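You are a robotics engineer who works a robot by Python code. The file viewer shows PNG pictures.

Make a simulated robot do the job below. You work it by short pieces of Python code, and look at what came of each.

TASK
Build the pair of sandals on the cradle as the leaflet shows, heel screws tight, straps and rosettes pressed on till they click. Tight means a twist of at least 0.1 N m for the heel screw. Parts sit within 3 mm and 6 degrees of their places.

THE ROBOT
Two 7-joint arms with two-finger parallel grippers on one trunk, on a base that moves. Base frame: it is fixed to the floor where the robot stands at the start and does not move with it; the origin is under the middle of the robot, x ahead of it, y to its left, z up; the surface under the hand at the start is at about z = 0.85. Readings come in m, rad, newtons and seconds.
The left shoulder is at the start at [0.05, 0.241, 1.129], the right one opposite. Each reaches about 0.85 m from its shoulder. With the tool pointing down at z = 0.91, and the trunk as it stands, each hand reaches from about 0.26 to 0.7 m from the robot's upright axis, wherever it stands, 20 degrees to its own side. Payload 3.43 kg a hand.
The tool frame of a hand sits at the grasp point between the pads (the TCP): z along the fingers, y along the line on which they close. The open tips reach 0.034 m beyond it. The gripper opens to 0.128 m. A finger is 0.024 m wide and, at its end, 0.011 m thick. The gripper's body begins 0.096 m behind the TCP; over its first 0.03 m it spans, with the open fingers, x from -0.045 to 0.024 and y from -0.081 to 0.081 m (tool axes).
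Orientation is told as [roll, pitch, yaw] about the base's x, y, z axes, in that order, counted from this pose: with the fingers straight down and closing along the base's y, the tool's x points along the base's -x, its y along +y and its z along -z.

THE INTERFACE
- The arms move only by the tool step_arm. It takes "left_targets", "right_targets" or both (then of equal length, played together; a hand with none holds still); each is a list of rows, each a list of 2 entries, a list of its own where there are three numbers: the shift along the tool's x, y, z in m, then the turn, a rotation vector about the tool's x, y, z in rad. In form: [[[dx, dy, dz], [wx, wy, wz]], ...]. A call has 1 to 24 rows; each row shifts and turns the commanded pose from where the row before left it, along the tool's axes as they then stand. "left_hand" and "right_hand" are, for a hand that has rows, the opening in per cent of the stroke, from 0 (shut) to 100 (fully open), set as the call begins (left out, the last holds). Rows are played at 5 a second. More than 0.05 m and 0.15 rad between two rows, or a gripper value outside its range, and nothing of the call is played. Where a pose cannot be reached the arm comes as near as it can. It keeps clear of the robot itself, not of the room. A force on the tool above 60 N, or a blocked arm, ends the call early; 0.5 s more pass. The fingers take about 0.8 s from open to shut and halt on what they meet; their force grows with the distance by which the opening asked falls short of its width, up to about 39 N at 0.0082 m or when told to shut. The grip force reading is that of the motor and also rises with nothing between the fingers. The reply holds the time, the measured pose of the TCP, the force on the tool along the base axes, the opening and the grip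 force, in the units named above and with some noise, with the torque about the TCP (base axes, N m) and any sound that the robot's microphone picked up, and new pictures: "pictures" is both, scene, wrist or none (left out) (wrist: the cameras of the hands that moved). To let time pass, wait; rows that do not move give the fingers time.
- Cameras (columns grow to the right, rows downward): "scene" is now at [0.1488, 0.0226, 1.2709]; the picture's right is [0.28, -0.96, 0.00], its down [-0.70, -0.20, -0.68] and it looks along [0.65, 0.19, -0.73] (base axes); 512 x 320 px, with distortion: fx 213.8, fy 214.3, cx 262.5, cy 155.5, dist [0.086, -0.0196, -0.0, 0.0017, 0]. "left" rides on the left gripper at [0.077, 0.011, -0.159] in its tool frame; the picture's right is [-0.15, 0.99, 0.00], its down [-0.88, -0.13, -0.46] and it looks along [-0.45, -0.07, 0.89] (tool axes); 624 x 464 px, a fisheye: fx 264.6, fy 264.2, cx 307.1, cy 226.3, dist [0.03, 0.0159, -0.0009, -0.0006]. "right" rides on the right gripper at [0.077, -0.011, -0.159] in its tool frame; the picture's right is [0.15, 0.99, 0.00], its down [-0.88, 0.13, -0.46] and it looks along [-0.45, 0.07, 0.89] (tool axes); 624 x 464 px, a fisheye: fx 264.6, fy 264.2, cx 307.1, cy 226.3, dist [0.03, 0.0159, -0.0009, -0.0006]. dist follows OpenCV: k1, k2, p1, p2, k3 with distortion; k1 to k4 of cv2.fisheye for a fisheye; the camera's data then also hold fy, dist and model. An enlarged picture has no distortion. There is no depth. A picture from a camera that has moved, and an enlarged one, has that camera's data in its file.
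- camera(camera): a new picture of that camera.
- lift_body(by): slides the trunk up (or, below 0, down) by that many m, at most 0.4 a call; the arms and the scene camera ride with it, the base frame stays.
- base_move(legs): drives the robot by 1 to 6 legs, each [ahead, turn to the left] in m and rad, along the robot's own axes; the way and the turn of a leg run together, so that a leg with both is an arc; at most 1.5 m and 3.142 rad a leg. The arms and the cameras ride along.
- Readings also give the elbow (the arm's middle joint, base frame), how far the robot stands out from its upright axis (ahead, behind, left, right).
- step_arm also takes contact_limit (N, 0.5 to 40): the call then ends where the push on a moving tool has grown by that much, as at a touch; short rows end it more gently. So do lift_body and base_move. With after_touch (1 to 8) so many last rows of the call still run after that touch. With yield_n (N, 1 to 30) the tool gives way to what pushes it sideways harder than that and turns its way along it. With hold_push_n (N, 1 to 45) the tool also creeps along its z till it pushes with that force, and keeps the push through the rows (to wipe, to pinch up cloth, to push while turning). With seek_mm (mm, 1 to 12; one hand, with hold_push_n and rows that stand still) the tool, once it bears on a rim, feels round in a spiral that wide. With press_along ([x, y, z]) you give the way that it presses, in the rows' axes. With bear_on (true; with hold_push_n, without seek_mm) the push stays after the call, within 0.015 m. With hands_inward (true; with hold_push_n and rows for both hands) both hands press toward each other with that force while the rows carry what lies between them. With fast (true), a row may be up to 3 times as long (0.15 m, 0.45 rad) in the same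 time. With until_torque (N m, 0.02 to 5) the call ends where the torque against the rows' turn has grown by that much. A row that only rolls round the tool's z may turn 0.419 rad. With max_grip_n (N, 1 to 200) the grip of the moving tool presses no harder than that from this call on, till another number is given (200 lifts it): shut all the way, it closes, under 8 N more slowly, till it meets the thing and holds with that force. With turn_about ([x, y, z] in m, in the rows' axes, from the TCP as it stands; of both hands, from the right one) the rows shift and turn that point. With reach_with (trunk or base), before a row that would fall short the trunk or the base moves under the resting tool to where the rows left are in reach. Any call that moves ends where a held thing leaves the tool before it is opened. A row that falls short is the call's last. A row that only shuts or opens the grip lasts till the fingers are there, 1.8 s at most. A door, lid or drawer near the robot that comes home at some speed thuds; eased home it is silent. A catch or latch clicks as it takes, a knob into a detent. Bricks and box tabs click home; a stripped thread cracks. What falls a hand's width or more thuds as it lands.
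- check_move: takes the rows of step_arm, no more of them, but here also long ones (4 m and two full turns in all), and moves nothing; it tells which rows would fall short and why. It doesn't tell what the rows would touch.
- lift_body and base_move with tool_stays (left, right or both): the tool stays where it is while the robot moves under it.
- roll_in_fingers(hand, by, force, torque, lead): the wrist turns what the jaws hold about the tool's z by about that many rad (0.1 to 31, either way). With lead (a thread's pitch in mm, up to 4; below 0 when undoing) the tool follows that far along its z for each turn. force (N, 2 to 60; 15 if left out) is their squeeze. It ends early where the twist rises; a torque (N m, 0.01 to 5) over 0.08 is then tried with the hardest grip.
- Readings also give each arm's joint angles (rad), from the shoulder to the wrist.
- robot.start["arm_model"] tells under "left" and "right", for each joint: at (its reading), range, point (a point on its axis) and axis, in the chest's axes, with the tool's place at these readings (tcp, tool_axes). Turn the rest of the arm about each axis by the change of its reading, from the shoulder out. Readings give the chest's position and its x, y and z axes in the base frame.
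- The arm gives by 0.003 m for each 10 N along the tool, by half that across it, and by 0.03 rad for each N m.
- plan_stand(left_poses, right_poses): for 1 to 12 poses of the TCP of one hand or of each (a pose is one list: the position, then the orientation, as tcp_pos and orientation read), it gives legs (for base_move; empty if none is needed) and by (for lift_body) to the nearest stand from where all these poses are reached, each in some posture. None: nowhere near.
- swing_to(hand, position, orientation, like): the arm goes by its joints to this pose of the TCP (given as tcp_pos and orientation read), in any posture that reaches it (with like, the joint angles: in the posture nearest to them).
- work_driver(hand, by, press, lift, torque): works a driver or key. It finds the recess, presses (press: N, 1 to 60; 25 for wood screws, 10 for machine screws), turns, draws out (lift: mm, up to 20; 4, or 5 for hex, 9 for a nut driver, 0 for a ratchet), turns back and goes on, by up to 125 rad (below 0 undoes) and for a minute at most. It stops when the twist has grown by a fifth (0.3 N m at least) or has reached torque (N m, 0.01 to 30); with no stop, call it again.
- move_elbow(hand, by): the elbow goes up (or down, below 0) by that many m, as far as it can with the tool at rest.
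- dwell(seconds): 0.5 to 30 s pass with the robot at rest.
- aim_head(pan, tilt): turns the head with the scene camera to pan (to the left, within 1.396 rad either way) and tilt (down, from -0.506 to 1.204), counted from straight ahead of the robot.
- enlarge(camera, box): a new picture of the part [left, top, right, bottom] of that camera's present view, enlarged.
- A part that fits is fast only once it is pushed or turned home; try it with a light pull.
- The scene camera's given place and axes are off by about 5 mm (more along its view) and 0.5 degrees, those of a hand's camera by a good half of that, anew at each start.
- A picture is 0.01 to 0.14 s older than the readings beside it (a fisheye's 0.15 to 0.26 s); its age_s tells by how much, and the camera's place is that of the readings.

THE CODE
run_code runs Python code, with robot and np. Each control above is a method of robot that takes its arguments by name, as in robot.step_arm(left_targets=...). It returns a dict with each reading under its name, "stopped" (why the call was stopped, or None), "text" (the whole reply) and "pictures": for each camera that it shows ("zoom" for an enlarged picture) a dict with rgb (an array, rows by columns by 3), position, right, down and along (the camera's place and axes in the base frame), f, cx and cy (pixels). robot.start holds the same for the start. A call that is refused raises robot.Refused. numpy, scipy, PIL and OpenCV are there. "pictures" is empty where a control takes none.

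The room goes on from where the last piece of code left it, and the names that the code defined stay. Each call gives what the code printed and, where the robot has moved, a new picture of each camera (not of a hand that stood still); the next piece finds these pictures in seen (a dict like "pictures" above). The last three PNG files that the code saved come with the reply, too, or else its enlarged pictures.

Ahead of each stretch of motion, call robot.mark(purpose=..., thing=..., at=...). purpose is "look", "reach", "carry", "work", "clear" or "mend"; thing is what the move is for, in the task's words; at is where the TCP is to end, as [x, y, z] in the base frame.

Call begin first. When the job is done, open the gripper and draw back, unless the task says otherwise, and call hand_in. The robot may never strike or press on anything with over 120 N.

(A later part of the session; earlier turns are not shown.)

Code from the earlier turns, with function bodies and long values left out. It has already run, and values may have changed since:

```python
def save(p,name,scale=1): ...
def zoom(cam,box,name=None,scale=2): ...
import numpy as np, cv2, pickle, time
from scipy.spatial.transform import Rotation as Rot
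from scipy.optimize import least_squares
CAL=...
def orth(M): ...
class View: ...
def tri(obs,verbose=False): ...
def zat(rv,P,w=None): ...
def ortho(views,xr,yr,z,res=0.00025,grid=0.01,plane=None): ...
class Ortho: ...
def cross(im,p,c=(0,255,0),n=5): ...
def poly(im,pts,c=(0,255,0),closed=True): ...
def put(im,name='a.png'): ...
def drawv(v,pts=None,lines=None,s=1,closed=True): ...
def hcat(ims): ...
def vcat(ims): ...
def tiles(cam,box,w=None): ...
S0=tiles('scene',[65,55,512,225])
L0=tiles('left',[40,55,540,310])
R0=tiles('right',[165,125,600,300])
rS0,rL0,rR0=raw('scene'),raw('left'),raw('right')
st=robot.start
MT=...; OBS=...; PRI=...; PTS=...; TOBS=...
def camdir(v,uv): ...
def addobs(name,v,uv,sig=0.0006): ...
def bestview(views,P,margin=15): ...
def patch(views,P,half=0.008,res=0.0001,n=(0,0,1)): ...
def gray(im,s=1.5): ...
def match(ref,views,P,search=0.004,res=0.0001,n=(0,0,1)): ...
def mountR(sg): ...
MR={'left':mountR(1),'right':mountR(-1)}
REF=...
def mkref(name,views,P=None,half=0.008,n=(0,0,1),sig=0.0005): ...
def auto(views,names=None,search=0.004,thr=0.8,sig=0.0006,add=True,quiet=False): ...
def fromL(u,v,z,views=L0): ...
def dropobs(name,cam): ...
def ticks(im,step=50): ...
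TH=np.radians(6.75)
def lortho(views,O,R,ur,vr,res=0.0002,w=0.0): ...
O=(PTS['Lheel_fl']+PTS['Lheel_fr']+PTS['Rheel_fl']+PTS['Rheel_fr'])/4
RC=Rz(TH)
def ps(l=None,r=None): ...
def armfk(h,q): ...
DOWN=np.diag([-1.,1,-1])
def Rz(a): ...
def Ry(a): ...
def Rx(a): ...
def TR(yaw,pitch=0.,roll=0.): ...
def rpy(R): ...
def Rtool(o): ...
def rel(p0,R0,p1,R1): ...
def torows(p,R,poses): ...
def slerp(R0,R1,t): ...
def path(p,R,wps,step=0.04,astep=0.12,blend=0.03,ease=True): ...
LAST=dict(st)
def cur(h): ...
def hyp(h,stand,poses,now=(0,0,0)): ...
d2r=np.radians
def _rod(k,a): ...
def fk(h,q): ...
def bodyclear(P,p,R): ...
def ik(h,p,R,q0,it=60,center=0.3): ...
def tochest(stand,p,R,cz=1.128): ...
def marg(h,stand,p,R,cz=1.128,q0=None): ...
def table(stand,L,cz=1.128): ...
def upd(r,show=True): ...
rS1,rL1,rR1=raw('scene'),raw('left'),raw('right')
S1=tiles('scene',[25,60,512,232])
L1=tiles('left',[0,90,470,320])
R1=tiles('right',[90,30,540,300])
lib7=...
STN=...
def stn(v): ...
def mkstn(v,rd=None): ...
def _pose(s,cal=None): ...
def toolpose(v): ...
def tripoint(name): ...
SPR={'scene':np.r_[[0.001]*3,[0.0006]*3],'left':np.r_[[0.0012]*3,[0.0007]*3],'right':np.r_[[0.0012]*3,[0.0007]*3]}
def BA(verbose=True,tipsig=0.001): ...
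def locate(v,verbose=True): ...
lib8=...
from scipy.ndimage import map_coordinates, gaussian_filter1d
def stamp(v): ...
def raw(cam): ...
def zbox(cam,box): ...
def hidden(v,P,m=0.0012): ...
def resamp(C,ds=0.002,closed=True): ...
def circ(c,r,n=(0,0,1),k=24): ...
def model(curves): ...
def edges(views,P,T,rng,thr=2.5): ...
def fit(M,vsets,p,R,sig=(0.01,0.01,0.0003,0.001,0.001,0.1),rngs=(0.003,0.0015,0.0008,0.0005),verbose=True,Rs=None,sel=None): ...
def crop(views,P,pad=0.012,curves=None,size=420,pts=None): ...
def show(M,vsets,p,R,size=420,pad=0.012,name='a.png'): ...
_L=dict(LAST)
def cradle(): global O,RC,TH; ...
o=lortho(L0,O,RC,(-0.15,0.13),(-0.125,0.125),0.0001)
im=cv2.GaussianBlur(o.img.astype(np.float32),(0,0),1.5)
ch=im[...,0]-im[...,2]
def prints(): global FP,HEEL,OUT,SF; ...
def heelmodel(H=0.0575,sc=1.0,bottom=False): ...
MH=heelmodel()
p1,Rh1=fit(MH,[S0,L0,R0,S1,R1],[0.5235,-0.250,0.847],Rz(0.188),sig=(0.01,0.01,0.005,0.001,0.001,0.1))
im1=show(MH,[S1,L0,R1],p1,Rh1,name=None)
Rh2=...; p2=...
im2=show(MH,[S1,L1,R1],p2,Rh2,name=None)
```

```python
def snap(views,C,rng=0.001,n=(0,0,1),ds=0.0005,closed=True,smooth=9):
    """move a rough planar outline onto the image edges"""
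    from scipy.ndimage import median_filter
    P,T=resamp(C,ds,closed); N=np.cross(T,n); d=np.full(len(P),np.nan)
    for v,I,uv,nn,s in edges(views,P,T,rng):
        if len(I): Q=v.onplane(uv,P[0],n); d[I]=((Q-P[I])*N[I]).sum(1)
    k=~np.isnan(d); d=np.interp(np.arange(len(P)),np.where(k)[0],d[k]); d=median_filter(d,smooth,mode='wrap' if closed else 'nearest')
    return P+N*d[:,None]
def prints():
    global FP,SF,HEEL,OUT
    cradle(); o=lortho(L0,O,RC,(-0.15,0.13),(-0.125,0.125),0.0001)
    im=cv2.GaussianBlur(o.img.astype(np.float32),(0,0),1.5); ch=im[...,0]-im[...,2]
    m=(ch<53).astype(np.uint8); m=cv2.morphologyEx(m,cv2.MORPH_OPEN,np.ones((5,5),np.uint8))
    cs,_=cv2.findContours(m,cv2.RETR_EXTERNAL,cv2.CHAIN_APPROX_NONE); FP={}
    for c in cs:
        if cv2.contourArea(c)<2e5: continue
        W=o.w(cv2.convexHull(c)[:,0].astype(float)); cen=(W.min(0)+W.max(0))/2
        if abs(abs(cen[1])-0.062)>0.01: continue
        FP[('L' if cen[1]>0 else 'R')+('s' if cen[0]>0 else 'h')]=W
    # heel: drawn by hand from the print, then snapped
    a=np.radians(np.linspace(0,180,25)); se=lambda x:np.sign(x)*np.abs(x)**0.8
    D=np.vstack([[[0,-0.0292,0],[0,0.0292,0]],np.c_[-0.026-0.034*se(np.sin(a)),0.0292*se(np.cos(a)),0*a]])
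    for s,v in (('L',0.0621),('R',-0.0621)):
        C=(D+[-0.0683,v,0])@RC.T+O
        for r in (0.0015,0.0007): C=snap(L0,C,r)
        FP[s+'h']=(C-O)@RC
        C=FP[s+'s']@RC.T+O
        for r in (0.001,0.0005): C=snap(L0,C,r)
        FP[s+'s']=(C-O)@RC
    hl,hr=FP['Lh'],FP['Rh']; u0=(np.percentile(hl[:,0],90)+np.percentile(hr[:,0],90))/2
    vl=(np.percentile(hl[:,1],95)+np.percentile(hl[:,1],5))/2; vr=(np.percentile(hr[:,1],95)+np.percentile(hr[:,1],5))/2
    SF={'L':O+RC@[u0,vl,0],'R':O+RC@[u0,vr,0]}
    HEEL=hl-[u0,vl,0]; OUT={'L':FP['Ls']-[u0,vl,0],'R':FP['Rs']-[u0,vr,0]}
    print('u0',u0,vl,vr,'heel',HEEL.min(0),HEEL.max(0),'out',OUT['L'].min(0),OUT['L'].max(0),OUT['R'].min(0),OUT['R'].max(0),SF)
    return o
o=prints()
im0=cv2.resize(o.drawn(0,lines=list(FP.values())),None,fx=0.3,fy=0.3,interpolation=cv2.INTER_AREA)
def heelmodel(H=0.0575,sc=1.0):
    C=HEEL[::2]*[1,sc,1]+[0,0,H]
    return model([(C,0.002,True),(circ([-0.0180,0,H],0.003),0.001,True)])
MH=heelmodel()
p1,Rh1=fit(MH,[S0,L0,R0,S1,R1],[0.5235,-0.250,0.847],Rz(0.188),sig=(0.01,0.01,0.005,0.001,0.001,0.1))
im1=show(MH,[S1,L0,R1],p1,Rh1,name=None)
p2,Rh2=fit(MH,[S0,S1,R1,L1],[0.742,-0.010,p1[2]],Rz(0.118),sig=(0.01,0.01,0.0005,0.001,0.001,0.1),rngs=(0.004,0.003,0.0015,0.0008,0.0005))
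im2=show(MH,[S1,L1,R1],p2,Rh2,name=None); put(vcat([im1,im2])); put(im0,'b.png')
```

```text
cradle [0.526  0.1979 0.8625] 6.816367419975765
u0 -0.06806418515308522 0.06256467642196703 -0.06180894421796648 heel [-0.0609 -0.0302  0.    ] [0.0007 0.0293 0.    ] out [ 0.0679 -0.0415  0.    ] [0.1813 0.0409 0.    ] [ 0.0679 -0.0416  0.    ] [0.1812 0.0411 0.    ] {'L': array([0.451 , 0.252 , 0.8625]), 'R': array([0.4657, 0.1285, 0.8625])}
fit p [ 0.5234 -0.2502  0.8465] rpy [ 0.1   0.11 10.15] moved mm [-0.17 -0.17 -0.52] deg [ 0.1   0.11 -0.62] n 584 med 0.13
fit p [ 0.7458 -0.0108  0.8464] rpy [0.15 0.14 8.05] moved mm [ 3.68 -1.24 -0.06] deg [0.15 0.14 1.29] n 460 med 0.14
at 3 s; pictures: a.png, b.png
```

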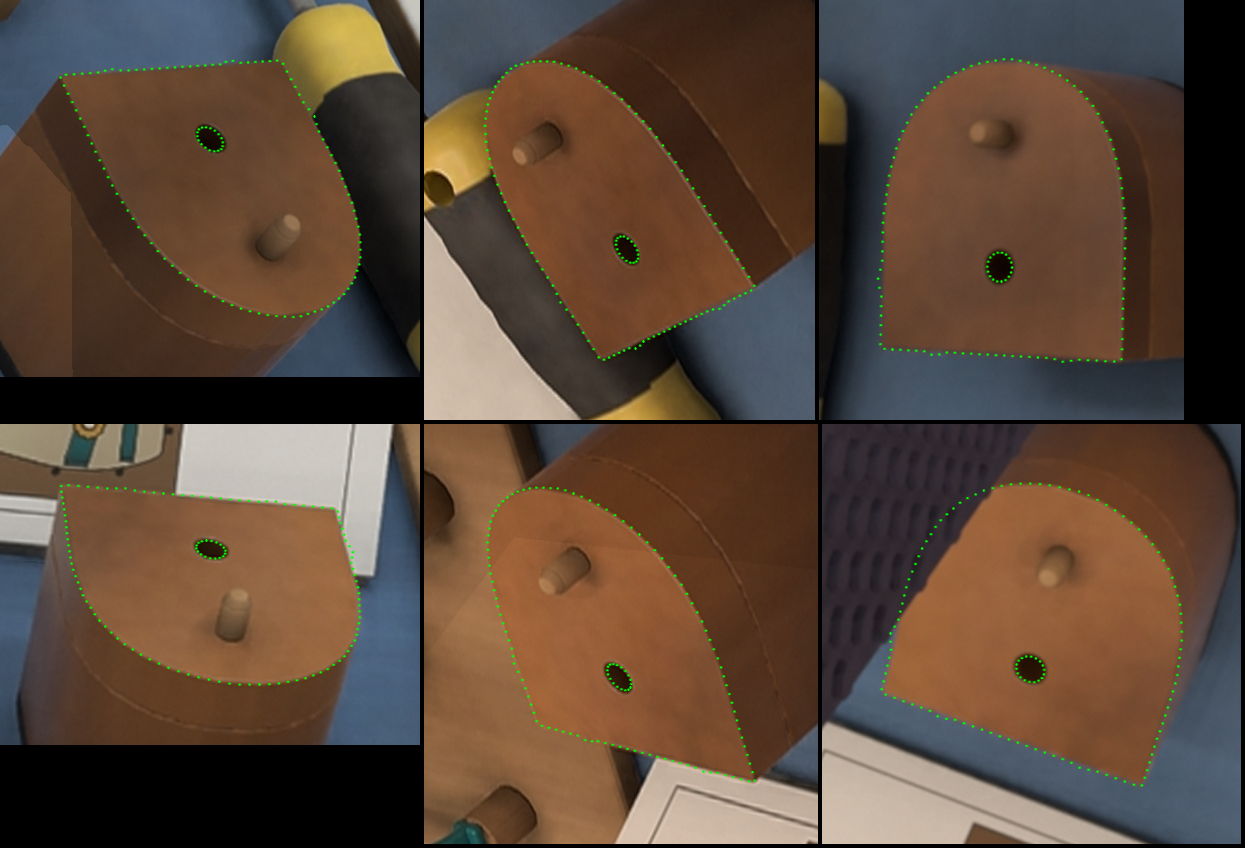

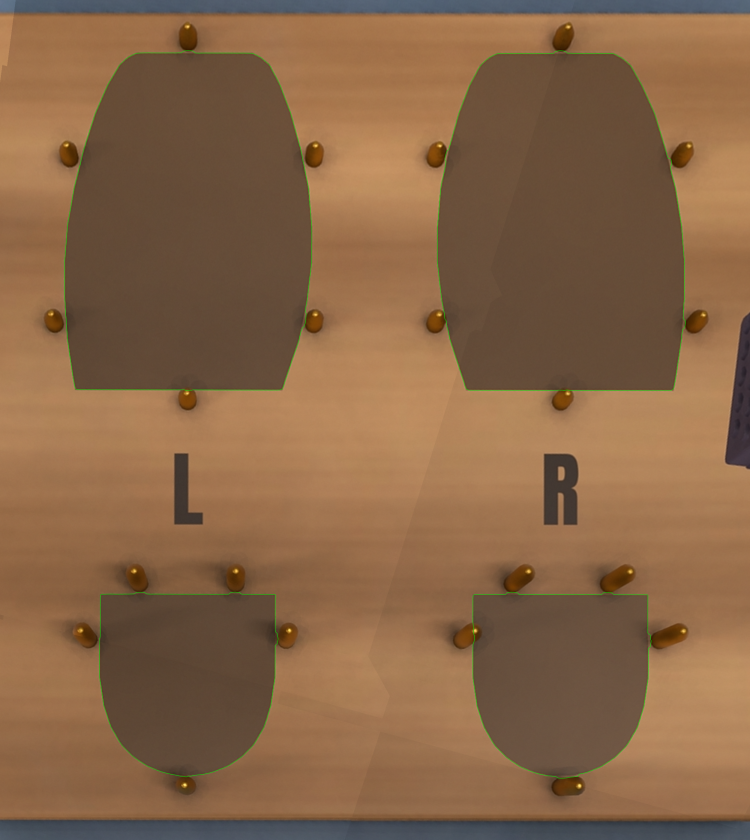

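```python
HEEL=np.c_[np.minimum(HEEL[:,0],0),np.clip(HEEL[:,1],-0.0291,0.0291),HEEL[:,2]]; MH=heelmodel()
lib9=r'''
if 'EST' not in globals(): EST={h:cur(h) for h in ('left','right')}
def brief(r,hs):
    for h in hs:
        print(h,'tcp',r[h+'_tcp_pos'],'rpy',np.round(np.degrees(r[h+'_orientation']),1),'F',r[h+'_wrist_force'],'T',r[h+'_ft_torque'],'w',r[h+'_grip_width'],'gf',r[h+'_grip_force'])
    extra=[l for l in r['text'].split('\n') if not l.startswith(('left_','right_','trunk travel','robot x','stands out','chest ','head pan'))]
    print('  ',' | '.join(extra))
def play(h,poses,grip=None,quiet=False,**kw):
    out=None
    for i in range(0,len(poses),24):
        ch=poses[i:i+24]; a={h+'_targets':torows(*EST[h],ch)}
        if grip is not None and i==0: a[h+'_hand']=float(np.clip(grip/0.128*100,0,100))
        out=upd(robot.step_arm(**a,**kw)); p,R=cur(h); q,S=ch[-1]
        off=np.linalg.norm(p-q)>0.006 or Rot.from_matrix(R.T@S).magnitude()>0.03
        if out['stopped'] or off or 'hold_push_n' in kw:
            EST[h]=(p,R)
            if out['stopped'] or off: 
                if off and not out['stopped'] and 'hold_push_n' not in kw: print('OFF TARGET',p-q)
                break
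        else: EST[h]=(np.array(q),S)
    if not quiet: brief(out,[h])
    return out
def check(h,wps):
    return robot.check_move(**{h+'_targets':torows(*EST[h],wps)})['text']
def go(h,wps,grip=None,step=0.04,astep=0.12,blend=0.03,chk=True,ease=True,**kw):
    P=path(*EST[h],wps,step,astep,blend,ease)
    if chk:
        t=check(h,P if len(P)<=24 else [P[int(round(i))] for i in np.linspace(0,len(P)-1,24)])
        if 'every row is in reach' not in t: raise RuntimeError(t)
    return play(h,P,grip,**kw)
def fingers(h,w,n=1,**kw):
    return play(h,[EST[h]]*n,w,**kw)
def up(pose,d): return (np.asarray(pose[0])+[0,0,d],pose[1])
def back(pose,d): return (np.asarray(pose[0])-pose[1][:,2]*d,pose[1])
def mark(purpose,thing,at): robot.mark(purpose=purpose,thing=thing,at=[float(x) for x in at])
def cover(cam,P,w=None):
    """raw picture plus enlargements that cover the points P"""
    rv=raw(cam); H,W=rv.img.shape[:2]; P=np.asarray(P,float).reshape(-1,3); P=P[~hidden(rv,P)]; uv=rv.proj(P)
    if w is None: w=88 if cam=='scene' else 130
    hh=w*H/W if cam=='scene' else w
    uv=uv[(uv[:,0]>5)&(uv[:,0]<W-5)&(uv[:,1]>5)&(uv[:,1]<H-5)]; out=[rv]; hw=np.array([w,hh])*0.36
    while len(uv):
        best=max((np.clip(c+hw*s,[w/2,hh/2],[W-w/2,H-hh/2]) for c in uv[::max(1,len(uv)//20)] for s in([0,0],[1,1],[1,-1],[-1,1],[-1,-1])),key=lambda c:(np.abs(uv-c)<=hw+0.5).all(1).sum())
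        k=(np.abs(uv-best)<=hw+0.5).all(1)
        if not k.any(): break
        m=np.clip((uv[k].min(0)+uv[k].max(0))/2,[w/2,hh/2],[W-w/2,H-hh/2])
        out.append(zbox(cam,[m[0]-w/2,m[1]-hh/2,m[0]+w/2,m[1]+hh/2])); uv=uv[~k]
    return out
def visible(v,names=None):
    out=[]
    for n in (names or list(REF)):
        P=PTS[n]; hf=REF[n][0].shape[0]*0.00005+0.001; Q=P+np.array([[0,0,0],[1,1,0],[1,-1,0],[-1,1,0],[-1,-1,0]])*hf
        c,R=v.pose(); uv=v.proj(P); H,W=v.img.shape[:2]; d=(P-c)/np.linalg.norm(P-c)
        if not hidden(v,Q).any() and 10<uv[0]<W-10 and 10<uv[1]<H-10 and d@R[:,2]>0.5 and d[2]<-0.4: out.append(n)
    return out
def look(cam,P=None,feat=True,w=None,thr=0.93,near=0.32,ba=False,search=0.004):
    rv=raw(cam); names=visible(rv) if feat else []
    c=rv.pose()[0]; names=[n for n in names if np.linalg.norm((PTS[n]-c)[:2])<(near if cam!='scene' else 1)]
    Q=[PTS[n] for n in names]+([] if P is None else list(np.asarray(P,float).reshape(-1,3)))
    vs=cover(cam,Q,w) if Q else [rv]
    if names:
        auto(vs,names,search=search,thr=thr,quiet=True); locate(rv)
        if ba: BA()
    if cam!='scene':
        p,R=toolpose(rv); q,S=EST[cam]; print('tool',p.round(4),np.round(np.degrees(rpy(R)),2),'vs plan mm',np.round((p-q)*1000,1),'deg',np.round(np.degrees(Rot.from_matrix(R@S.T).as_rotvec()),2)); EST[cam]=(p,R)
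    return vs
def forget(*pre):
    for k in list(REF):
        if k.startswith(pre): REF.pop(k)
'''
open('lib9.py','w').write(lib9); exec(lib9)
EST={'left':toolpose(rL1),'right':toolpose(rR1)}
yaw1=Rot.from_matrix(Rh1).as_euler('xyz')[2]; Rh1=Rz(yaw1)
G1=(p1+Rh1@[-0.015,0,0.0575+0.008],TR(yaw1))
mark('reach','heel',G1[0])
r=go('right',[up(G1,0.12),up(G1,0.055)],grip=0.082,blend=0.06)
V=look('right',MH[0]@Rh1.T+p1,ba=True)
p1b,Rh1b=fit(MH,[V],p1,Rh1); show(MH,[V],p1b,Rh1b,size=500)
```

```text
right tcp [0.5084, -0.2532, 0.9647] rpy [ 0.1 -0.1 10.4] F [0.5, -0.2, 0.0] T [-0.03, 0.0, 0.04] w 0.0819 gf 0.1
   clock: 5.8 | right joints allow a turn about the tool's z of: [5.236, -0.524]
locate right 6 deg [-0.03  0.02  0.02] mm [-0.8 -1.3  0.7] res {} rms 0.1
scene deg [-0.68 -0.17 -0.09] mm [0.8 2.3 1.2] sd [0.15 0.1  0.08] [0.8 1.3 1.1]
left deg [-0.33  0.29  0.02] mm [-2.8 -0.1  3.4] sd [0.15 0.11 0.06] [0.4 0.6 1. ]
right deg [-0.22  0.21  0.18] mm [-0.3  2.2  1.3] sd [0.13 0.1  0.06] [0.4 0.5 1. ]
tip [-0.35  0.1  -0.04] tipres rms mm 0.09 n 141 rms mm 0.08 pt sd [0.81 0.6  1.36]
worst [('trayR', 'left', 4, 0.36), ('pR_let', 'left', 4, 0.34), ('oL_let', 'left', 4, 0.26), ('trayL', 'left', 4, 0.19), ('oL_let', 'right', 2, 0.14)]
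tool [ 0.5083 -0.2536  0.9659] [ 0.15 -0.1  10.37] vs plan mm [-0.3 -0.8 -1.1] deg [ 0.16 -0.08  0.22]
fit p [ 0.524  -0.2492  0.8456] rpy [ 0.    0.01 10.11] moved mm [ 0.83  0.9  -0.87] deg [ 0.    0.01 -0.04] n 116 med 0.11
at 6 s; pictures: scene, right, a.png
```

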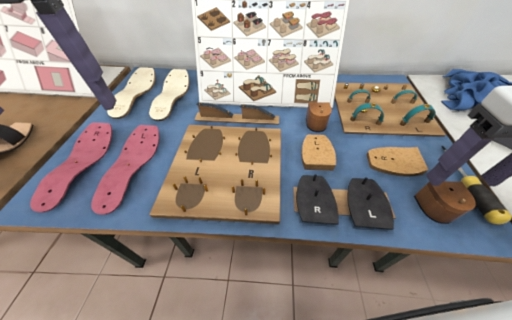

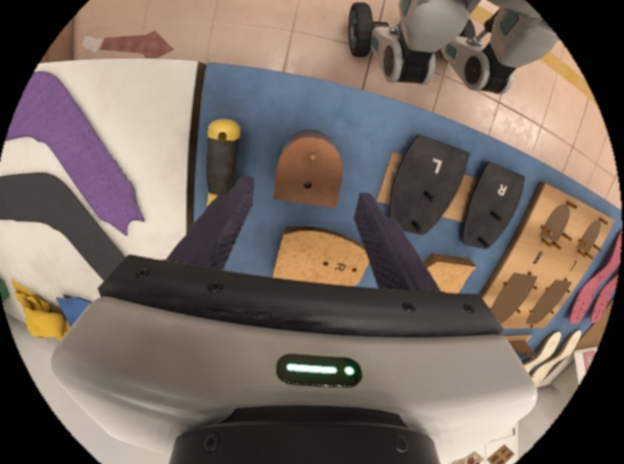

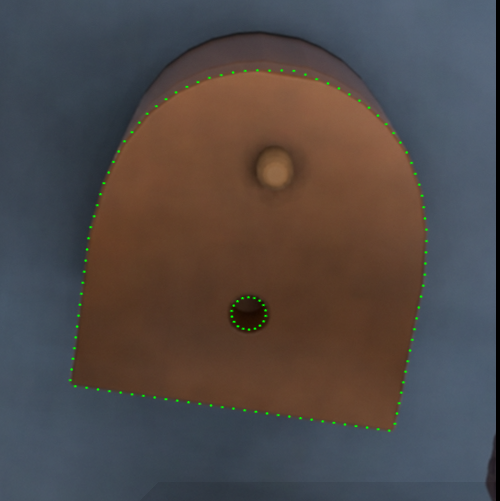

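```python
R2=V+tiles('right',[180,100,530,300],130)
o=prints(); HEEL=np.c_[np.minimum(HEEL[:,0],0),np.clip(HEEL[:,1],-0.0291,0.0291),HEEL[:,2]]; MH=heelmodel()
p1,Rh1=fit(MH,[S0,L0,R0,S1,R1,V],p1b,Rh1b,sig=(0.01,0.01,0.005,0.0005,0.0005,0.1))
p2,Rh2=fit(MH,[S0,S1,R1,L1],p2,Rz(d2r(8.05)),sig=(0.01,0.01,0.003,0.0005,0.0005,0.1))
def yawof(R): return Rot.from_matrix(R).as_euler('xyz')[2]
Rh1=Rz(yawof(Rh1)); Rh2=Rz(yawof(Rh2))
GH=np.array([-0.015,0,0.0575+0.008])
G1=(p1+Rh1@GH,Rh1@DOWN)
r=go('right',[G1],step=0.025)
r=fingers('right',0.0,max_grip_n=25)
forget('h1_')
T1=(SF['L']+RC@GH,RC@DOWN)
print(check('right',[up(G1,0.07),up(T1,0.06),up(T1,0.028)]))
```

```text
cradle [0.5261 0.1984 0.863 ] 6.862544766343868
u0 -0.06800580862019134 0.0625135134532005 -0.061684011486932325 heel [-0.0607 -0.0301  0.    ] [0.0008 0.0293 0.    ] out [ 0.0676 -0.0415  0.    ] [0.1812 0.0409 0.    ] [ 0.0678 -0.0416  0.    ] [0.1811 0.041  0.    ] {'L': array([0.4511, 0.2523, 0.863 ]), 'R': array([0.4659, 0.129 , 0.863 ])}
fit p [ 0.5238 -0.2494  0.8464] rpy [ 0.04  0.04 10.09] moved mm [-0.23 -0.2   0.84] deg [ 0.03  0.04 -0.02] n 695 med 0.13
fit p [ 0.746  -0.0101  0.8468] rpy [0.06 0.04 8.12] moved mm [0.25 0.67 0.35] deg [0.06 0.04 0.07] n 456 med 0.14
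right tcp [0.5075, -0.2513, 0.9115] rpy [-0.1  0.   9.9] F [-0.1, -0.4, 0.3] T [0.0, -0.02, 0.01] w 0.0819 gf 0.0
   clock: 7.0 | right joints allow a turn about the tool's z of: [5.236, -0.524]
right tcp [0.5076, -0.2515, 0.912] rpy [-0.1 -0.1  9.9] F [-0.3, 0.4, -1.4] T [-0.02, 0.0, -0.02] w 0.0579 gf 21.6
   clock: 8.6 | right joints allow a turn about the tool's z of: [5.236, -0.524]
every row is in reach
at 9 s; pictures: scene, right, 204_zoom.png, 205_zoom.png, 206_zoom.png
```

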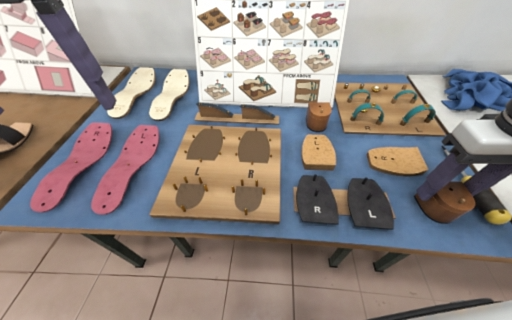

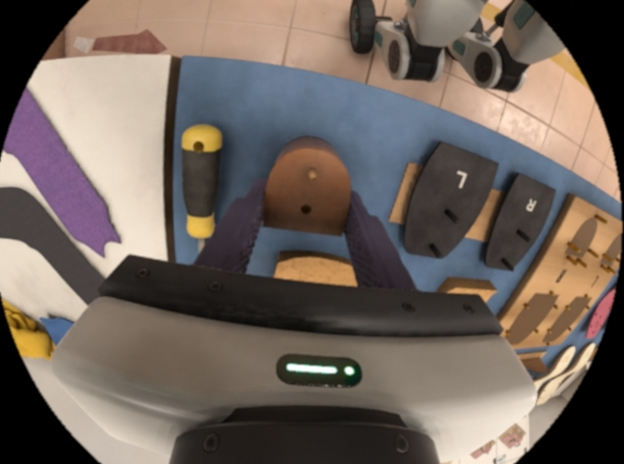

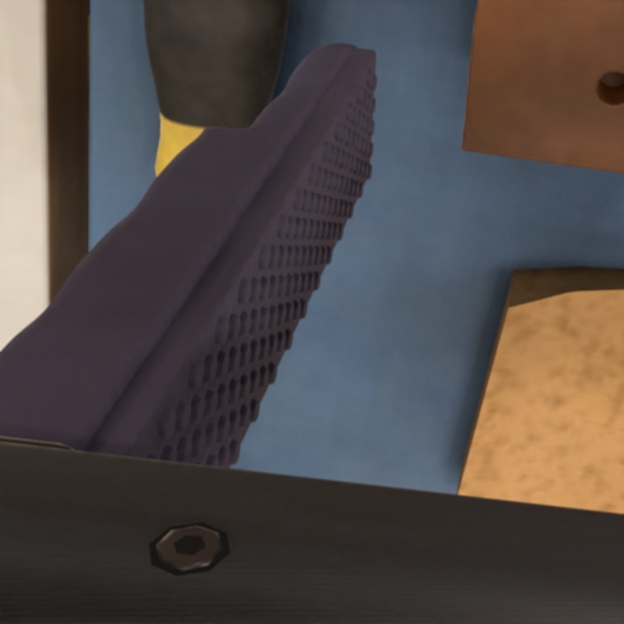

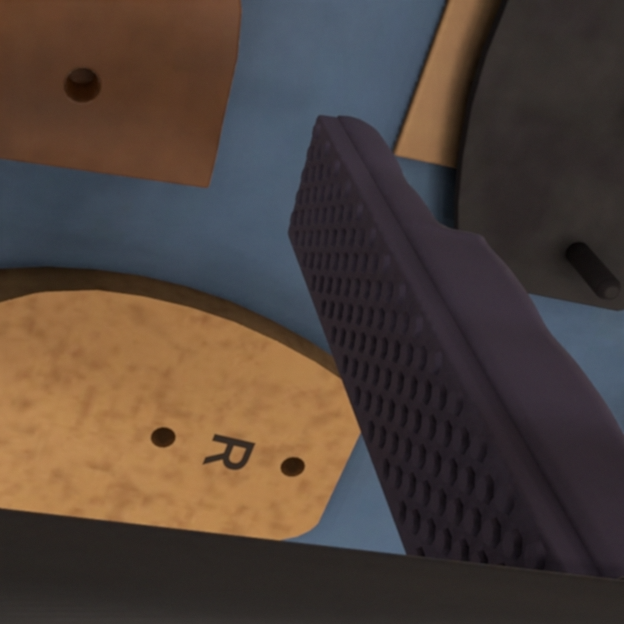

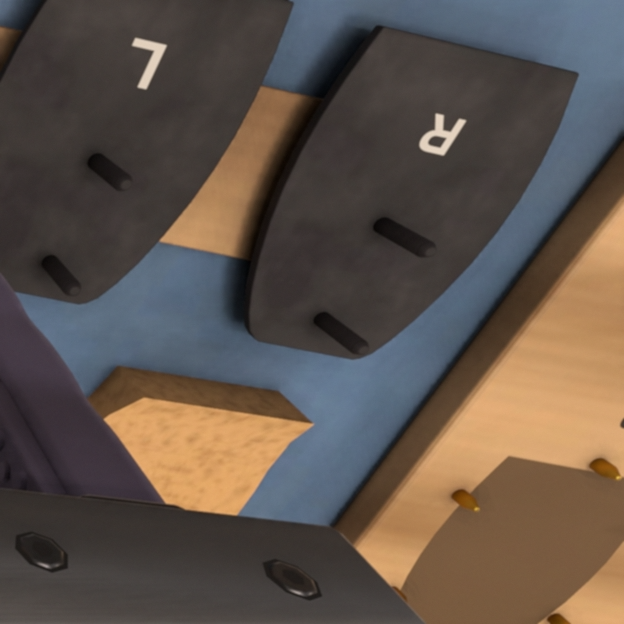

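```python
Vd=tiles('right',[170,110,240,250],110)
mark('carry','heel',T1[0])
r=go('right',[up(G1,0.07),up(T1,0.055),up(T1,0.026)],blend=0.035)
def held(h,g):
    """part pose from the tool pose; g=(tool position in the part frame, tool rotation in the part frame)"""
    p,R=EST[h]; Rp=R@g[1].T; return p-Rp@g[0],Rp
def grasp_of(h,pp,Rp):
    p,R=EST[h]; return Rp.T@(p-pp),Rp.T@R
def tgt(g,pp,Rp): return (pp+Rp@g[0],Rp@g[1])
g=(GH,DOWN)
pp,Rp=held('right',g)
V=look('right',MH[0]@Rp.T+pp,ba=True)
o=prints(); HEEL=np.c_[np.minimum(HEEL[:,0],0),np.clip(HEEL[:,1],-0.0291,0.0291),HEEL[:,2]]; MH=heelmodel()
pp,Rp=fit(MH,[V],*held('right',g),sig=(0.003,0.003,0.0003,0.002,0.002,0.03))
g=grasp_of('right',pp,Rp); print(g[0],np.degrees(rpy(g[1])))
MC=model([(FP[k],0.003,True) for k in FP])
put(hcat([show(MH,[V],pp,Rp,name=None),show(MC,[V],O,RC,name=None,size=600)]))
```

```text
right tcp [0.4387, 0.2519, 0.9535] rpy [0.3 0.1 6.6] F [-0.4, -3.0, 0.2] T [0.49, 0.07, -0.03] w 0.0579 gf 21.4
   clock: 12.3 | right joints allow a turn about the tool's z of: [3.491, -1.396]
locate right 7 deg [-0.08  0.01  0.02] mm [-0.9 -1.2  1.4] res {} rms 0.07
scene deg [-0.62 -0.13 -0.08] mm [0.3 2.8 1.3] sd [0.14 0.09 0.08] [0.8 1.2 1.1]
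left deg [-0.41  0.27  0.04] mm [-2.8 -0.4  3.4] sd [0.14 0.1  0.06] [0.4 0.6 1. ]
right deg [-0.26  0.15  0.18] mm [-0.1  2.1  1.1] sd [0.12 0.09 0.06] [0.4 0.5 1. ]
tip [-0.34  0.13 -0.04] tipres rms mm 0.09 n 148 rms mm 0.07 pt sd [0.7  0.54 1.32]
worst [('trayR', 'left', 4, 0.36), ('pR_let', 'left', 4, 0.31), ('trayL', 'left', 4, 0.19), ('mR_toe', 'right', 2, 0.17), ('oL_let', 'left', 4, 0.17)]
tool [0.4387 0.2514 0.9545] [0.31 0.12 6.6 ] vs plan mm [ 2.5  0.9 -0. ] deg [ 0.29  0.15 -0.26]
cradle [0.5267 0.1987 0.8625] 6.845934655136892
u0 -0.06809481113386319 0.06259117981006124 -0.06170723570289885 heel [-0.0607 -0.0302  0.    ] [0.0008 0.0293 0.    ] out [ 0.0677 -0.0415  0.    ] [0.1816 0.0409 0.    ] [ 0.0679 -0.0417  0.    ] [0.1815 0.041  0.    ] {'L': array([0.4516, 0.2527, 0.8625]), 'R': array([0.4664, 0.1293, 0.8625])}
fit p [0.4543 0.2536 0.8886] rpy [0.29 0.14 6.81] moved mm [ 0.9   0.1  -0.32] deg [-0.01  0.02  0.21] n 90 med 0.07
[-0.0159 -0.0001  0.0658] [ 0.0116 -0.0224 -0.2071]
at 12 s; pictures: scene, right, a.png
```

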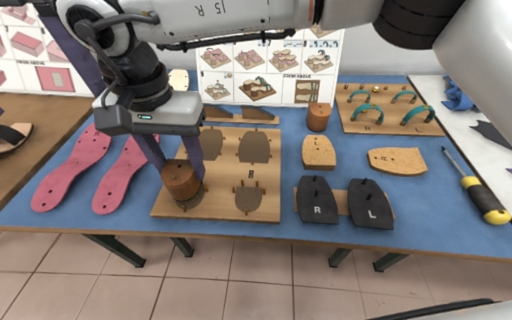

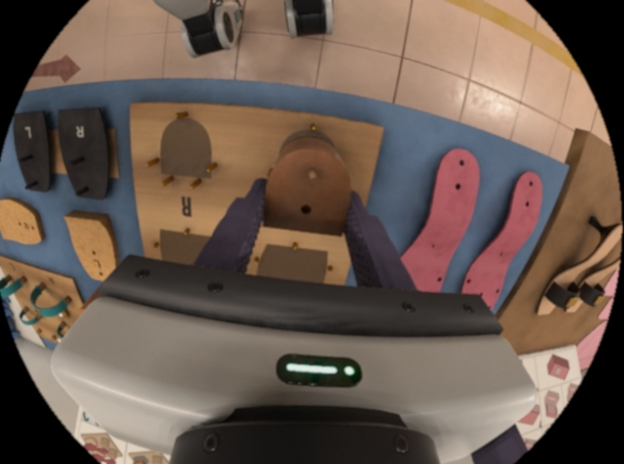

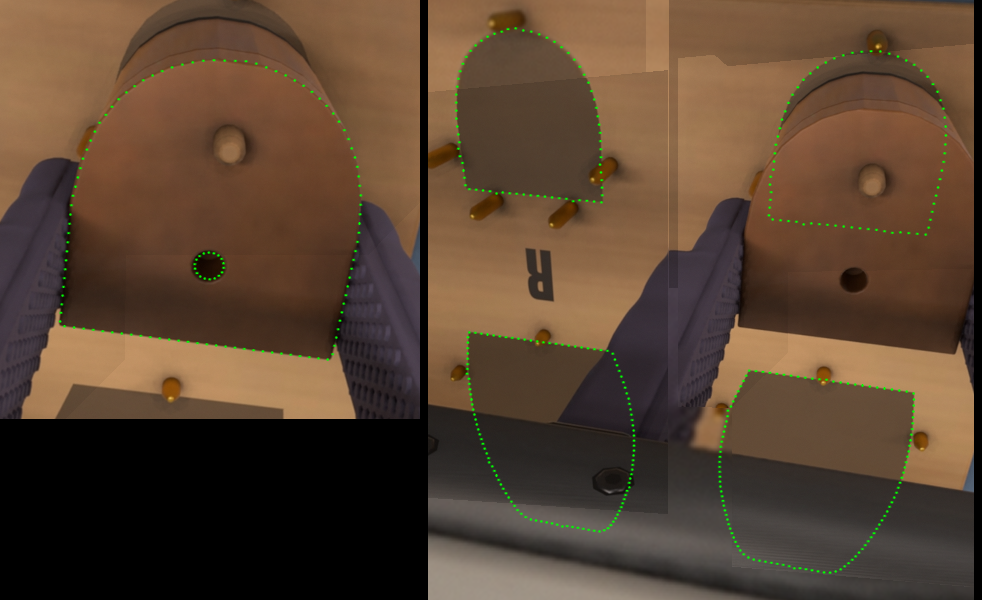

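```python
print(LAST['text'])
a=raw('left'); put(hcat([a.img,zbox('scene',[20,0,230,131]).img]))
```

```text
clock: 12.3
left_tcp_pos: [0.4187, 0.3901, 1.1001]
left_orientation: [0.006, 0.0, 0.382]
left_wrist_force: [-0.7, 2.6, -2.1]
left_ft_torque: [0.17, -0.02, 0.04]
left_grip_width: 0.1275
left_grip_force: 0.0
left_joint angles: [1.976, 0.73, -1.482, 1.581, -1.253, 1.923, -2.217]
left_elbow: [0.1691, 0.5164, 1.2289]
right_tcp_pos: [0.4387, 0.2519, 0.9535]
right_orientation: [0.006, 0.002, 0.116]
right_wrist_force: [-0.4, -3.0, 0.2]
right_ft_torque: [0.49, 0.07, -0.03]
right_grip_width: 0.0579
right_grip_force: 21.4
right_joint angles: [1.895, -0.063, -1.777, 1.353, -1.201, 1.424, -1.522]
right_elbow: [0.4669, -0.0462, 1.2218]
right joints allow a turn about the tool's z of: [3.491, -1.396]
trunk travel left (down, up): [-0.3, 0.101]
robot x, y, heading: [0.0774, 0.012, 0.381]
stands out: [0.505, 0.28, 0.498, 0.294]
chest position: [0.0749, 0.0152, 1.1297]
chest axes: [[0.9293, 0.3693, 0.0], [-0.3693, 0.9293, -0.0005], [-0.0002, 0.0005, 1.0]]
head pan, tilt: [-0.201, 0.85]
at 12 s; pictures: a.png
```

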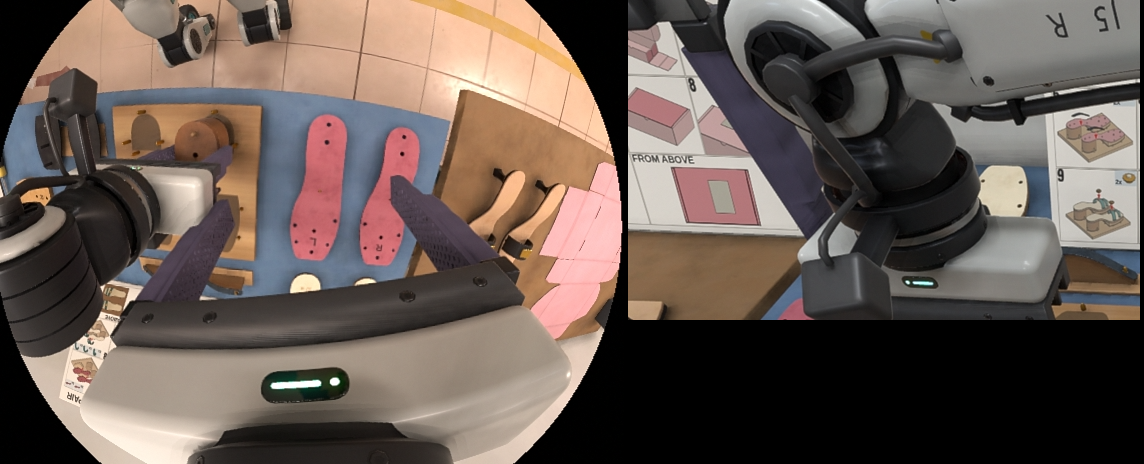

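```python
lib10=r'''
from scipy.spatial import cKDTree
def boxpts(lo,hi,ds=0.012):
    g=[np.linspace(l,h,max(2,int((h-l)/ds)+2)) for l,h in zip(lo,hi)]; P=np.stack(np.meshgrid(*g,indexing='ij'),-1).reshape(-1,3)
    return P[(np.isclose(P,lo)|np.isclose(P,hi)).any(1)]
def handpts(op):
    L=[boxpts([-0.045,-0.083,-0.16],[0.026,0.083,-0.096]),boxpts([-0.045,-0.045,-0.29],[0.045,0.045,-0.16]),boxpts([0.04,-0.032,-0.2],[0.115,0.032,-0.145])]
    for s in(-1,1):
        for z0,z1,t in((0.0,0.034,0.012),(-0.096,0.0,0.024)):
            y=sorted([s*op/2,s*(op/2+t)]); L.append(boxpts([-0.012,y[0],z0],[0.012,y[1],z1]))
    return np.vstack(L)
def other(h): return 'left' if h=='right' else 'right'
def armpts(h):
    p,R=EST[h]; P=handpts(LAST[h+'_grip_width'])@R.T+p; return P
def clearance(h,poses,op=None):
    T=cKDTree(armpts(other(h))); H=handpts(max(op or 0,LAST[h+'_grip_width']))
    return min(T.query(H@R.T+p)[0].min() for p,R in poses)
def go(h,wps,grip=None,step=0.04,astep=0.12,blend=0.03,chk=True,ease=True,mincl=0.025,**kw):
    P=path(*EST[h],wps,step,astep,blend,ease)
    if chk:
        c=clearance(h,P,grip)
        if c<mincl: raise RuntimeError('near the other hand %.3f'%c)
        t=check(h,P if len(P)<=24 else [P[int(round(i))] for i in np.linspace(0,len(P)-1,24)])
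        if 'every row is in reach' not in t: raise RuntimeError(t)
    return play(h,P,grip,**kw)
def none(): put(np.zeros((8,8,3),np.uint8),'a.png')
'''
open('lib10.py','w').write(lib10); exec(lib10)
print(clearance('right',[EST['right']]))
PL=(np.array([0.43,0.50,1.10]),TR(0.38))
mark('mend','left hand clear of the right hand',PL[0])
r=go('left',[PL],mincl=0); brief(r,['right'])
print(clearance('right',[EST['right']]))
pp,Rp=held('right',g)
V=look('right',MH[0]@Rp.T+pp)
pp,Rp=fit(MH,[V],*held('right',g),sig=(0.003,0.003,0.0003,0.002,0.002,0.03))
g=grasp_of('right',pp,Rp); print(g[0],np.degrees(rpy(g[1])))
L2=look('left',np.vstack([MH[0]@Rp.T+pp]),near=0.5,ba=True)
Mb=model([(HEEL[::2],0.002,True),(HEEL[::2]+[0,0,0.0575],0.002,True)])
put(hcat([show(Mb,[L2],pp,Rp,name=None)]))
```

```text
0.0035114167490968755
left tcp [0.4292, 0.4983, 1.1014] rpy [-0.2  0.1 21.7] F [0.4, 0.3, 0.0] T [0.02, -0.02, -0.01] w 0.1281 gf 0.0
   clock: 13.7 | left joints allow a turn about the tool's z of: [0.349, -5.76]
right tcp [0.4395, 0.2519, 0.9528] rpy [-0.4  0.1  6.6] F [-0.3, -0.6, -0.8] T [-0.01, -0.03, -0.01] w 0.0579 gf 21.5
   clock: 13.7 | left joints allow a turn about the tool's z of: [0.349, -5.76]
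0.07779181994146227
locate right 8 deg [0.   0.01 0.05] mm [-0.8  0.5  0.4] res {} rms 0.05
tool [0.439  0.2523 0.9535] [-0.32  0.05  6.65] vs plan mm [ 0.3  0.9 -1. ] deg [-0.61 -0.14  0.04]
fit p [0.4547 0.2538 0.8876] rpy [-0.34  0.08  6.81] moved mm [-0.   -0.02 -0.06] deg [-0.01  0.   -0.04] n 90 med 0.06
[-0.0159 -0.0001  0.0659] [ 0.0235 -0.0235 -0.1628]
locate left 6 deg [0.03 0.01 0.04] mm [-0.4  0.6  0.5] res {} rms 0.11
scene deg [-0.59 -0.08 -0.08] mm [0.2 2.9 1.5] sd [0.14 0.09 0.07] [0.8 1.2 1.1]
left deg [-0.44  0.24  0.04] mm [-2.7 -0.5  3.5] sd [0.13 0.09 0.06] [0.4 0.5 1. ]
right deg [-0.28  0.11  0.17] mm [0. 2. 1.] sd [0.12 0.08 0.06] [0.4 0.5 1. ]
tip [-0.34  0.12 -0.05] tipres rms mm 0.09 n 162 rms mm 0.08 pt sd [0.64 0.49 1.27]
worst [('trayR', 'left', 4, 0.37), ('pR_let', 'left', 4, 0.32), ('trayL', 'left', 4, 0.2), ('mR_toe', 'right', 2, 0.19), ('Lsole_rl', 'left', 12, 0.18)]
tool [0.4299 0.4985 1.1018] [-0.11  0.04 21.81] vs plan mm [-0.1 -1.5  1.8] deg [-0.11  0.    0.04]
at 14 s; pictures: scene, left, a.png
```

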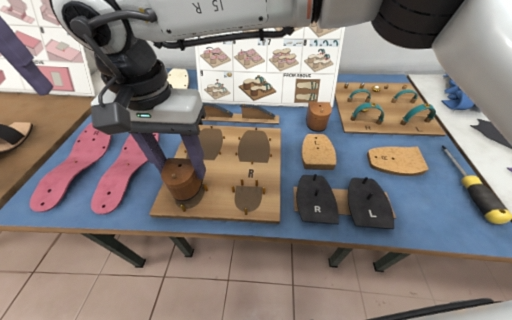

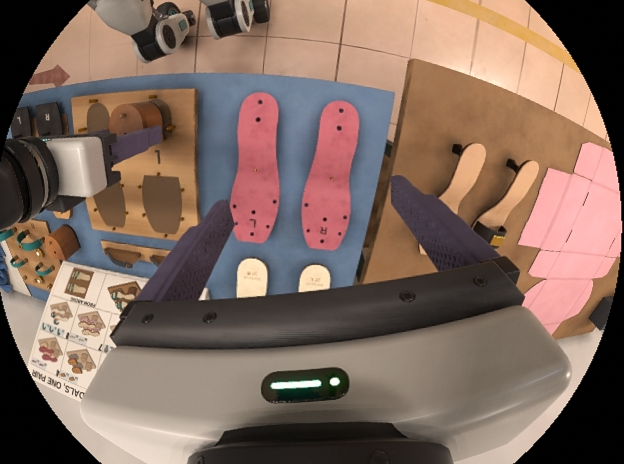

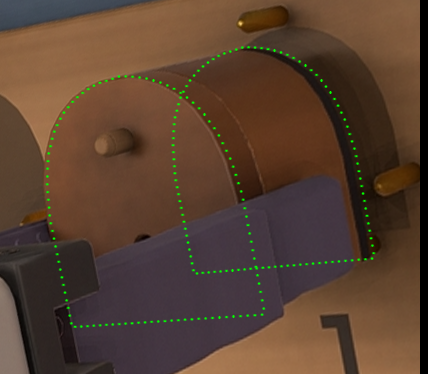

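```python
UV={'L':[-0.06805,0.06245,0],'R':[-0.06805,-0.06175,0]}
def frames():
    global SF
    cradle(); SF={s:O+RC@UV[s] for s in 'LR'}
frames(); EST['right']=toolpose(V[0])
T1=tgt(g,SF['L'],RC)
mark('carry','heel',T1[0])
r=go('right',[up(T1,0.019),up(T1,-0.003)],step=0.005,blend=0.002,contact_limit=6,ease=False)
print('target z',T1[0])
pp,Rp=held('right',g)
V=look('right',MH[0]@Rp.T+pp)
pp,Rp=fit(MH,[V],*held('right',g),sig=(0.003,0.003,0.0003,0.002,0.002,0.03)); print('in sandal frame',(pp-SF['L'])@RC*1000)
show(MH,[V],pp,Rp,pad=0.02)
```

```text
cradle [0.5268 0.1984 0.8627] 6.836166241970088
right tcp [0.4346, 0.2507, 0.9268] rpy [0.1 0.1 6.6] F [1.8, 0.4, 4.3] T [-0.1, -0.03, 0.04] w 0.0579 gf 22.4
   clock: 15.1 | right joints allow a turn about the tool's z of: [3.665, -1.396]
target z [0.436  0.2503 0.9286]
locate right 6 deg [ 0.01 -0.03  0.06] mm [0.3 0.2 4.2] res {} rms 0.07
tool [0.4358 0.251  0.9311] [ 0.12 -0.02  6.61] vs plan mm [-0.3  0.7  5.5] deg [ 0.1   0.02 -0.06]
fit p [0.4515 0.2531 0.8652] rpy [0.08 0.01 6.77] moved mm [-0.02  0.05 -0.01] deg [-0.01  0.   -0.01] n 91 med 0.05
in sandal frame [-0.2189  0.8231  2.5033]
at 15 s; pictures: scene, right, a.png
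```

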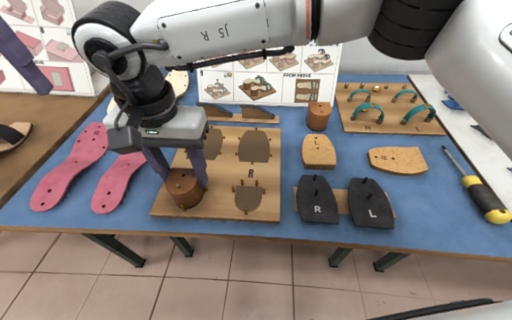

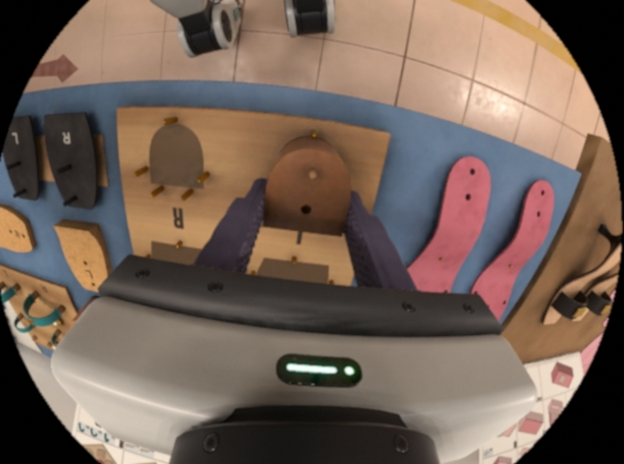

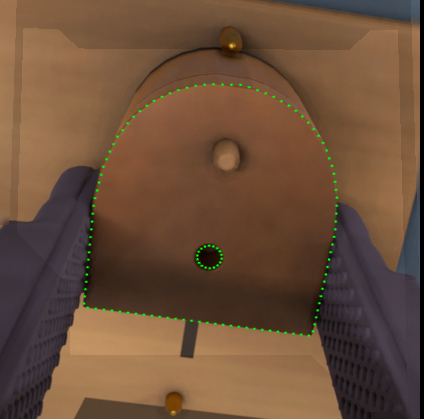

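```python
kbad=stn(V[0]); OBS[:]=[o for o in OBS if o[6]!=kbad]
def settle(t=0.5):
    return upd(robot.dwell(seconds=t))
r=settle(); brief(r,['right'])
pp,Rp=held('right',g)
V=look('right',MH[0]@Rp.T+pp)
pp,Rp=fit(MH,[V],*held('right',g),sig=(0.003,0.003,0.0003,0.002,0.002,0.03)); print('in sandal frame',(pp-SF['L'])@RC*1000)
L3=look('left',MH[0]@Rp.T+pp,near=0.5)
show(Mb,[L3],SF['L'],RC,pad=0.01,size=500)
print([(S['cam'],S['i']) for S in STN.values()])
```

```text
right tcp [0.4346, 0.2507, 0.9268] rpy [0.1 0.1 6.6] F [0.4, -0.8, 3.9] T [-0.08, -0.03, 0.0] w 0.0579 gf 22.4
   clock: 15.6
locate right 8 deg [-0.01 -0.03  0.07] mm [0.2 0.2 0.4] res {} rms 0.04
tool [0.4357 0.251  0.9272] [ 0.09 -0.02  6.63] vs plan mm [-0.1 -0.  -3.9] deg [-0.03 -0.01  0.02]
fit p [0.4514 0.2531 0.8615] rpy [0.05 0.01 6.78] moved mm [-0.03  0.08  0.14] deg [-0.02  0.   -0.02] n 92 med 0.05
in sandal frame [-0.2925  0.8086 -1.2023]
locate left 6 deg [-0.   -0.01  0.03] mm [ 0.  -0.   0.3] res {} rms 0.08
tool [0.4299 0.4987 1.1016] [-0.05 -0.05 21.76] vs plan mm [ 0.   0.2 -0.2] deg [ 0.09 -0.06 -0.05]
[('scene', 0), ('left', 1), ('right', 2), ('scene', 3), ('left', 4), ('right', 5), ('right', 6), ('right', 7), ('right', 8), ('left', 9), ('scene', 10), ('right', 11), ('left', 12), ('right', 13), ('right', 14), ('left', 15)]
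at 16 s; pictures: scene, a.png
```

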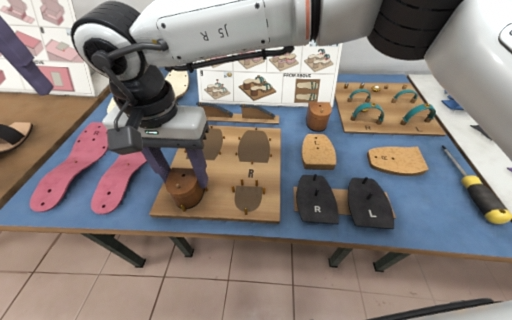

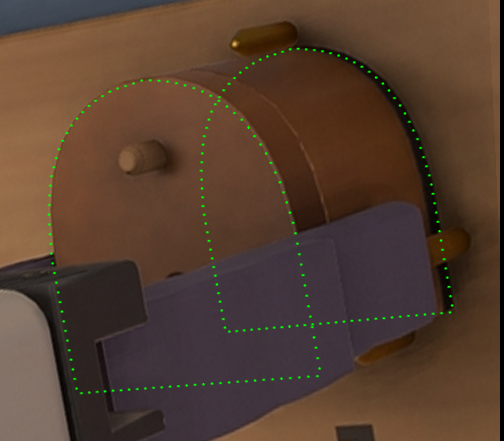

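```python
def go(h,wps,grip=None,step=0.04,astep=0.12,blend=0.03,chk=True,ease=True,mincl=0.025,rest=0,**kw):
    P=path(*EST[h],wps,step,astep,blend,ease)
    if chk:
        c=clearance(h,P,grip)
        if c<mincl: raise RuntimeError('near the other hand %.3f'%c)
        t=check(h,P if len(P)<=24 else [P[int(round(i))] for i in np.linspace(0,len(P)-1,24)])
        if 'every row is in reach' not in t: raise RuntimeError(t)
    return play(h,P+[P[-1]]*rest,grip,**kw)
OBS[:]=[o for o in OBS if STN[o[6]]['i'] not in (8,)]
G2=(p2+Rh2@GH,Rh2@DOWN)
mark('clear','heel',up(EST['right'],0.06)[0])
r=fingers('right',0.082,quiet=True)
mark('reach','second heel',G2[0])
here=EST['right']
r=go('right',[up(here,0.065),up(G2,0.085),up(G2,0.055)],rest=2)
V=look('right',MH[0]@Rh2.T+p2,ba=True); frames()
p2,Rh2=fit(MH,[V],p2,Rh2); show(MH,[V],p2,Rh2,size=400)
```

```text
right tcp [0.7297, -0.013, 0.9644] rpy [-0.1  0.   8.1] F [-0.4, 1.0, 0.0] T [0.0, -0.03, 0.0] w 0.082 gf 0.1
   clock: 19.9 | right joints allow a turn about the tool's z of: [5.585, -0.524]
locate right 12 deg [0.05 0.01 0.1 ] mm [ 0.8 -0.4  0.5] res {'Lsole_rr': 0.25} rms 0.12
scene deg [-0.66 -0.08 -0.09] mm [0.3 2.5 1.5] sd [0.12 0.08 0.07] [0.8 1.2 1.1]
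left deg [-0.37  0.22  0.03] mm [-2.6 -0.3  3.5] sd [0.12 0.08 0.06] [0.3 0.5 1. ]
right deg [-0.22  0.14  0.16] mm [-0.1  2.2  1.1] sd [0.1  0.08 0.05] [0.3 0.4 1. ]
tip [-0.35  0.11 -0.04] tipres rms mm 0.1 n 181 rms mm 0.08 pt sd [0.57 0.44 1.19]
worst [('pR_let', 'left', 4, 0.31), ('trayR', 'left', 4, 0.3), ('oL_let', 'left', 4, 0.26), ('Lsole_rr', 'right', 16, 0.19), ('mR_screw', 'right', 2, 0.17)]
tool [ 0.7306 -0.0134  0.9644] [-0.01  0.02  8.13] vs plan mm [-0.5 -1.2 -2.9] deg [-0.02  0.02  0.01]
cradle [0.5265 0.1981 0.8626] 6.828763320022059
fit p [ 0.7462 -0.0107  0.8464] rpy [-0.    0.01  8.06] moved mm [ 0.2  -0.58 -0.42] deg [-0.    0.01 -0.07] n 120 med 0.09
at 20 s; pictures: scene, right, a.png
```

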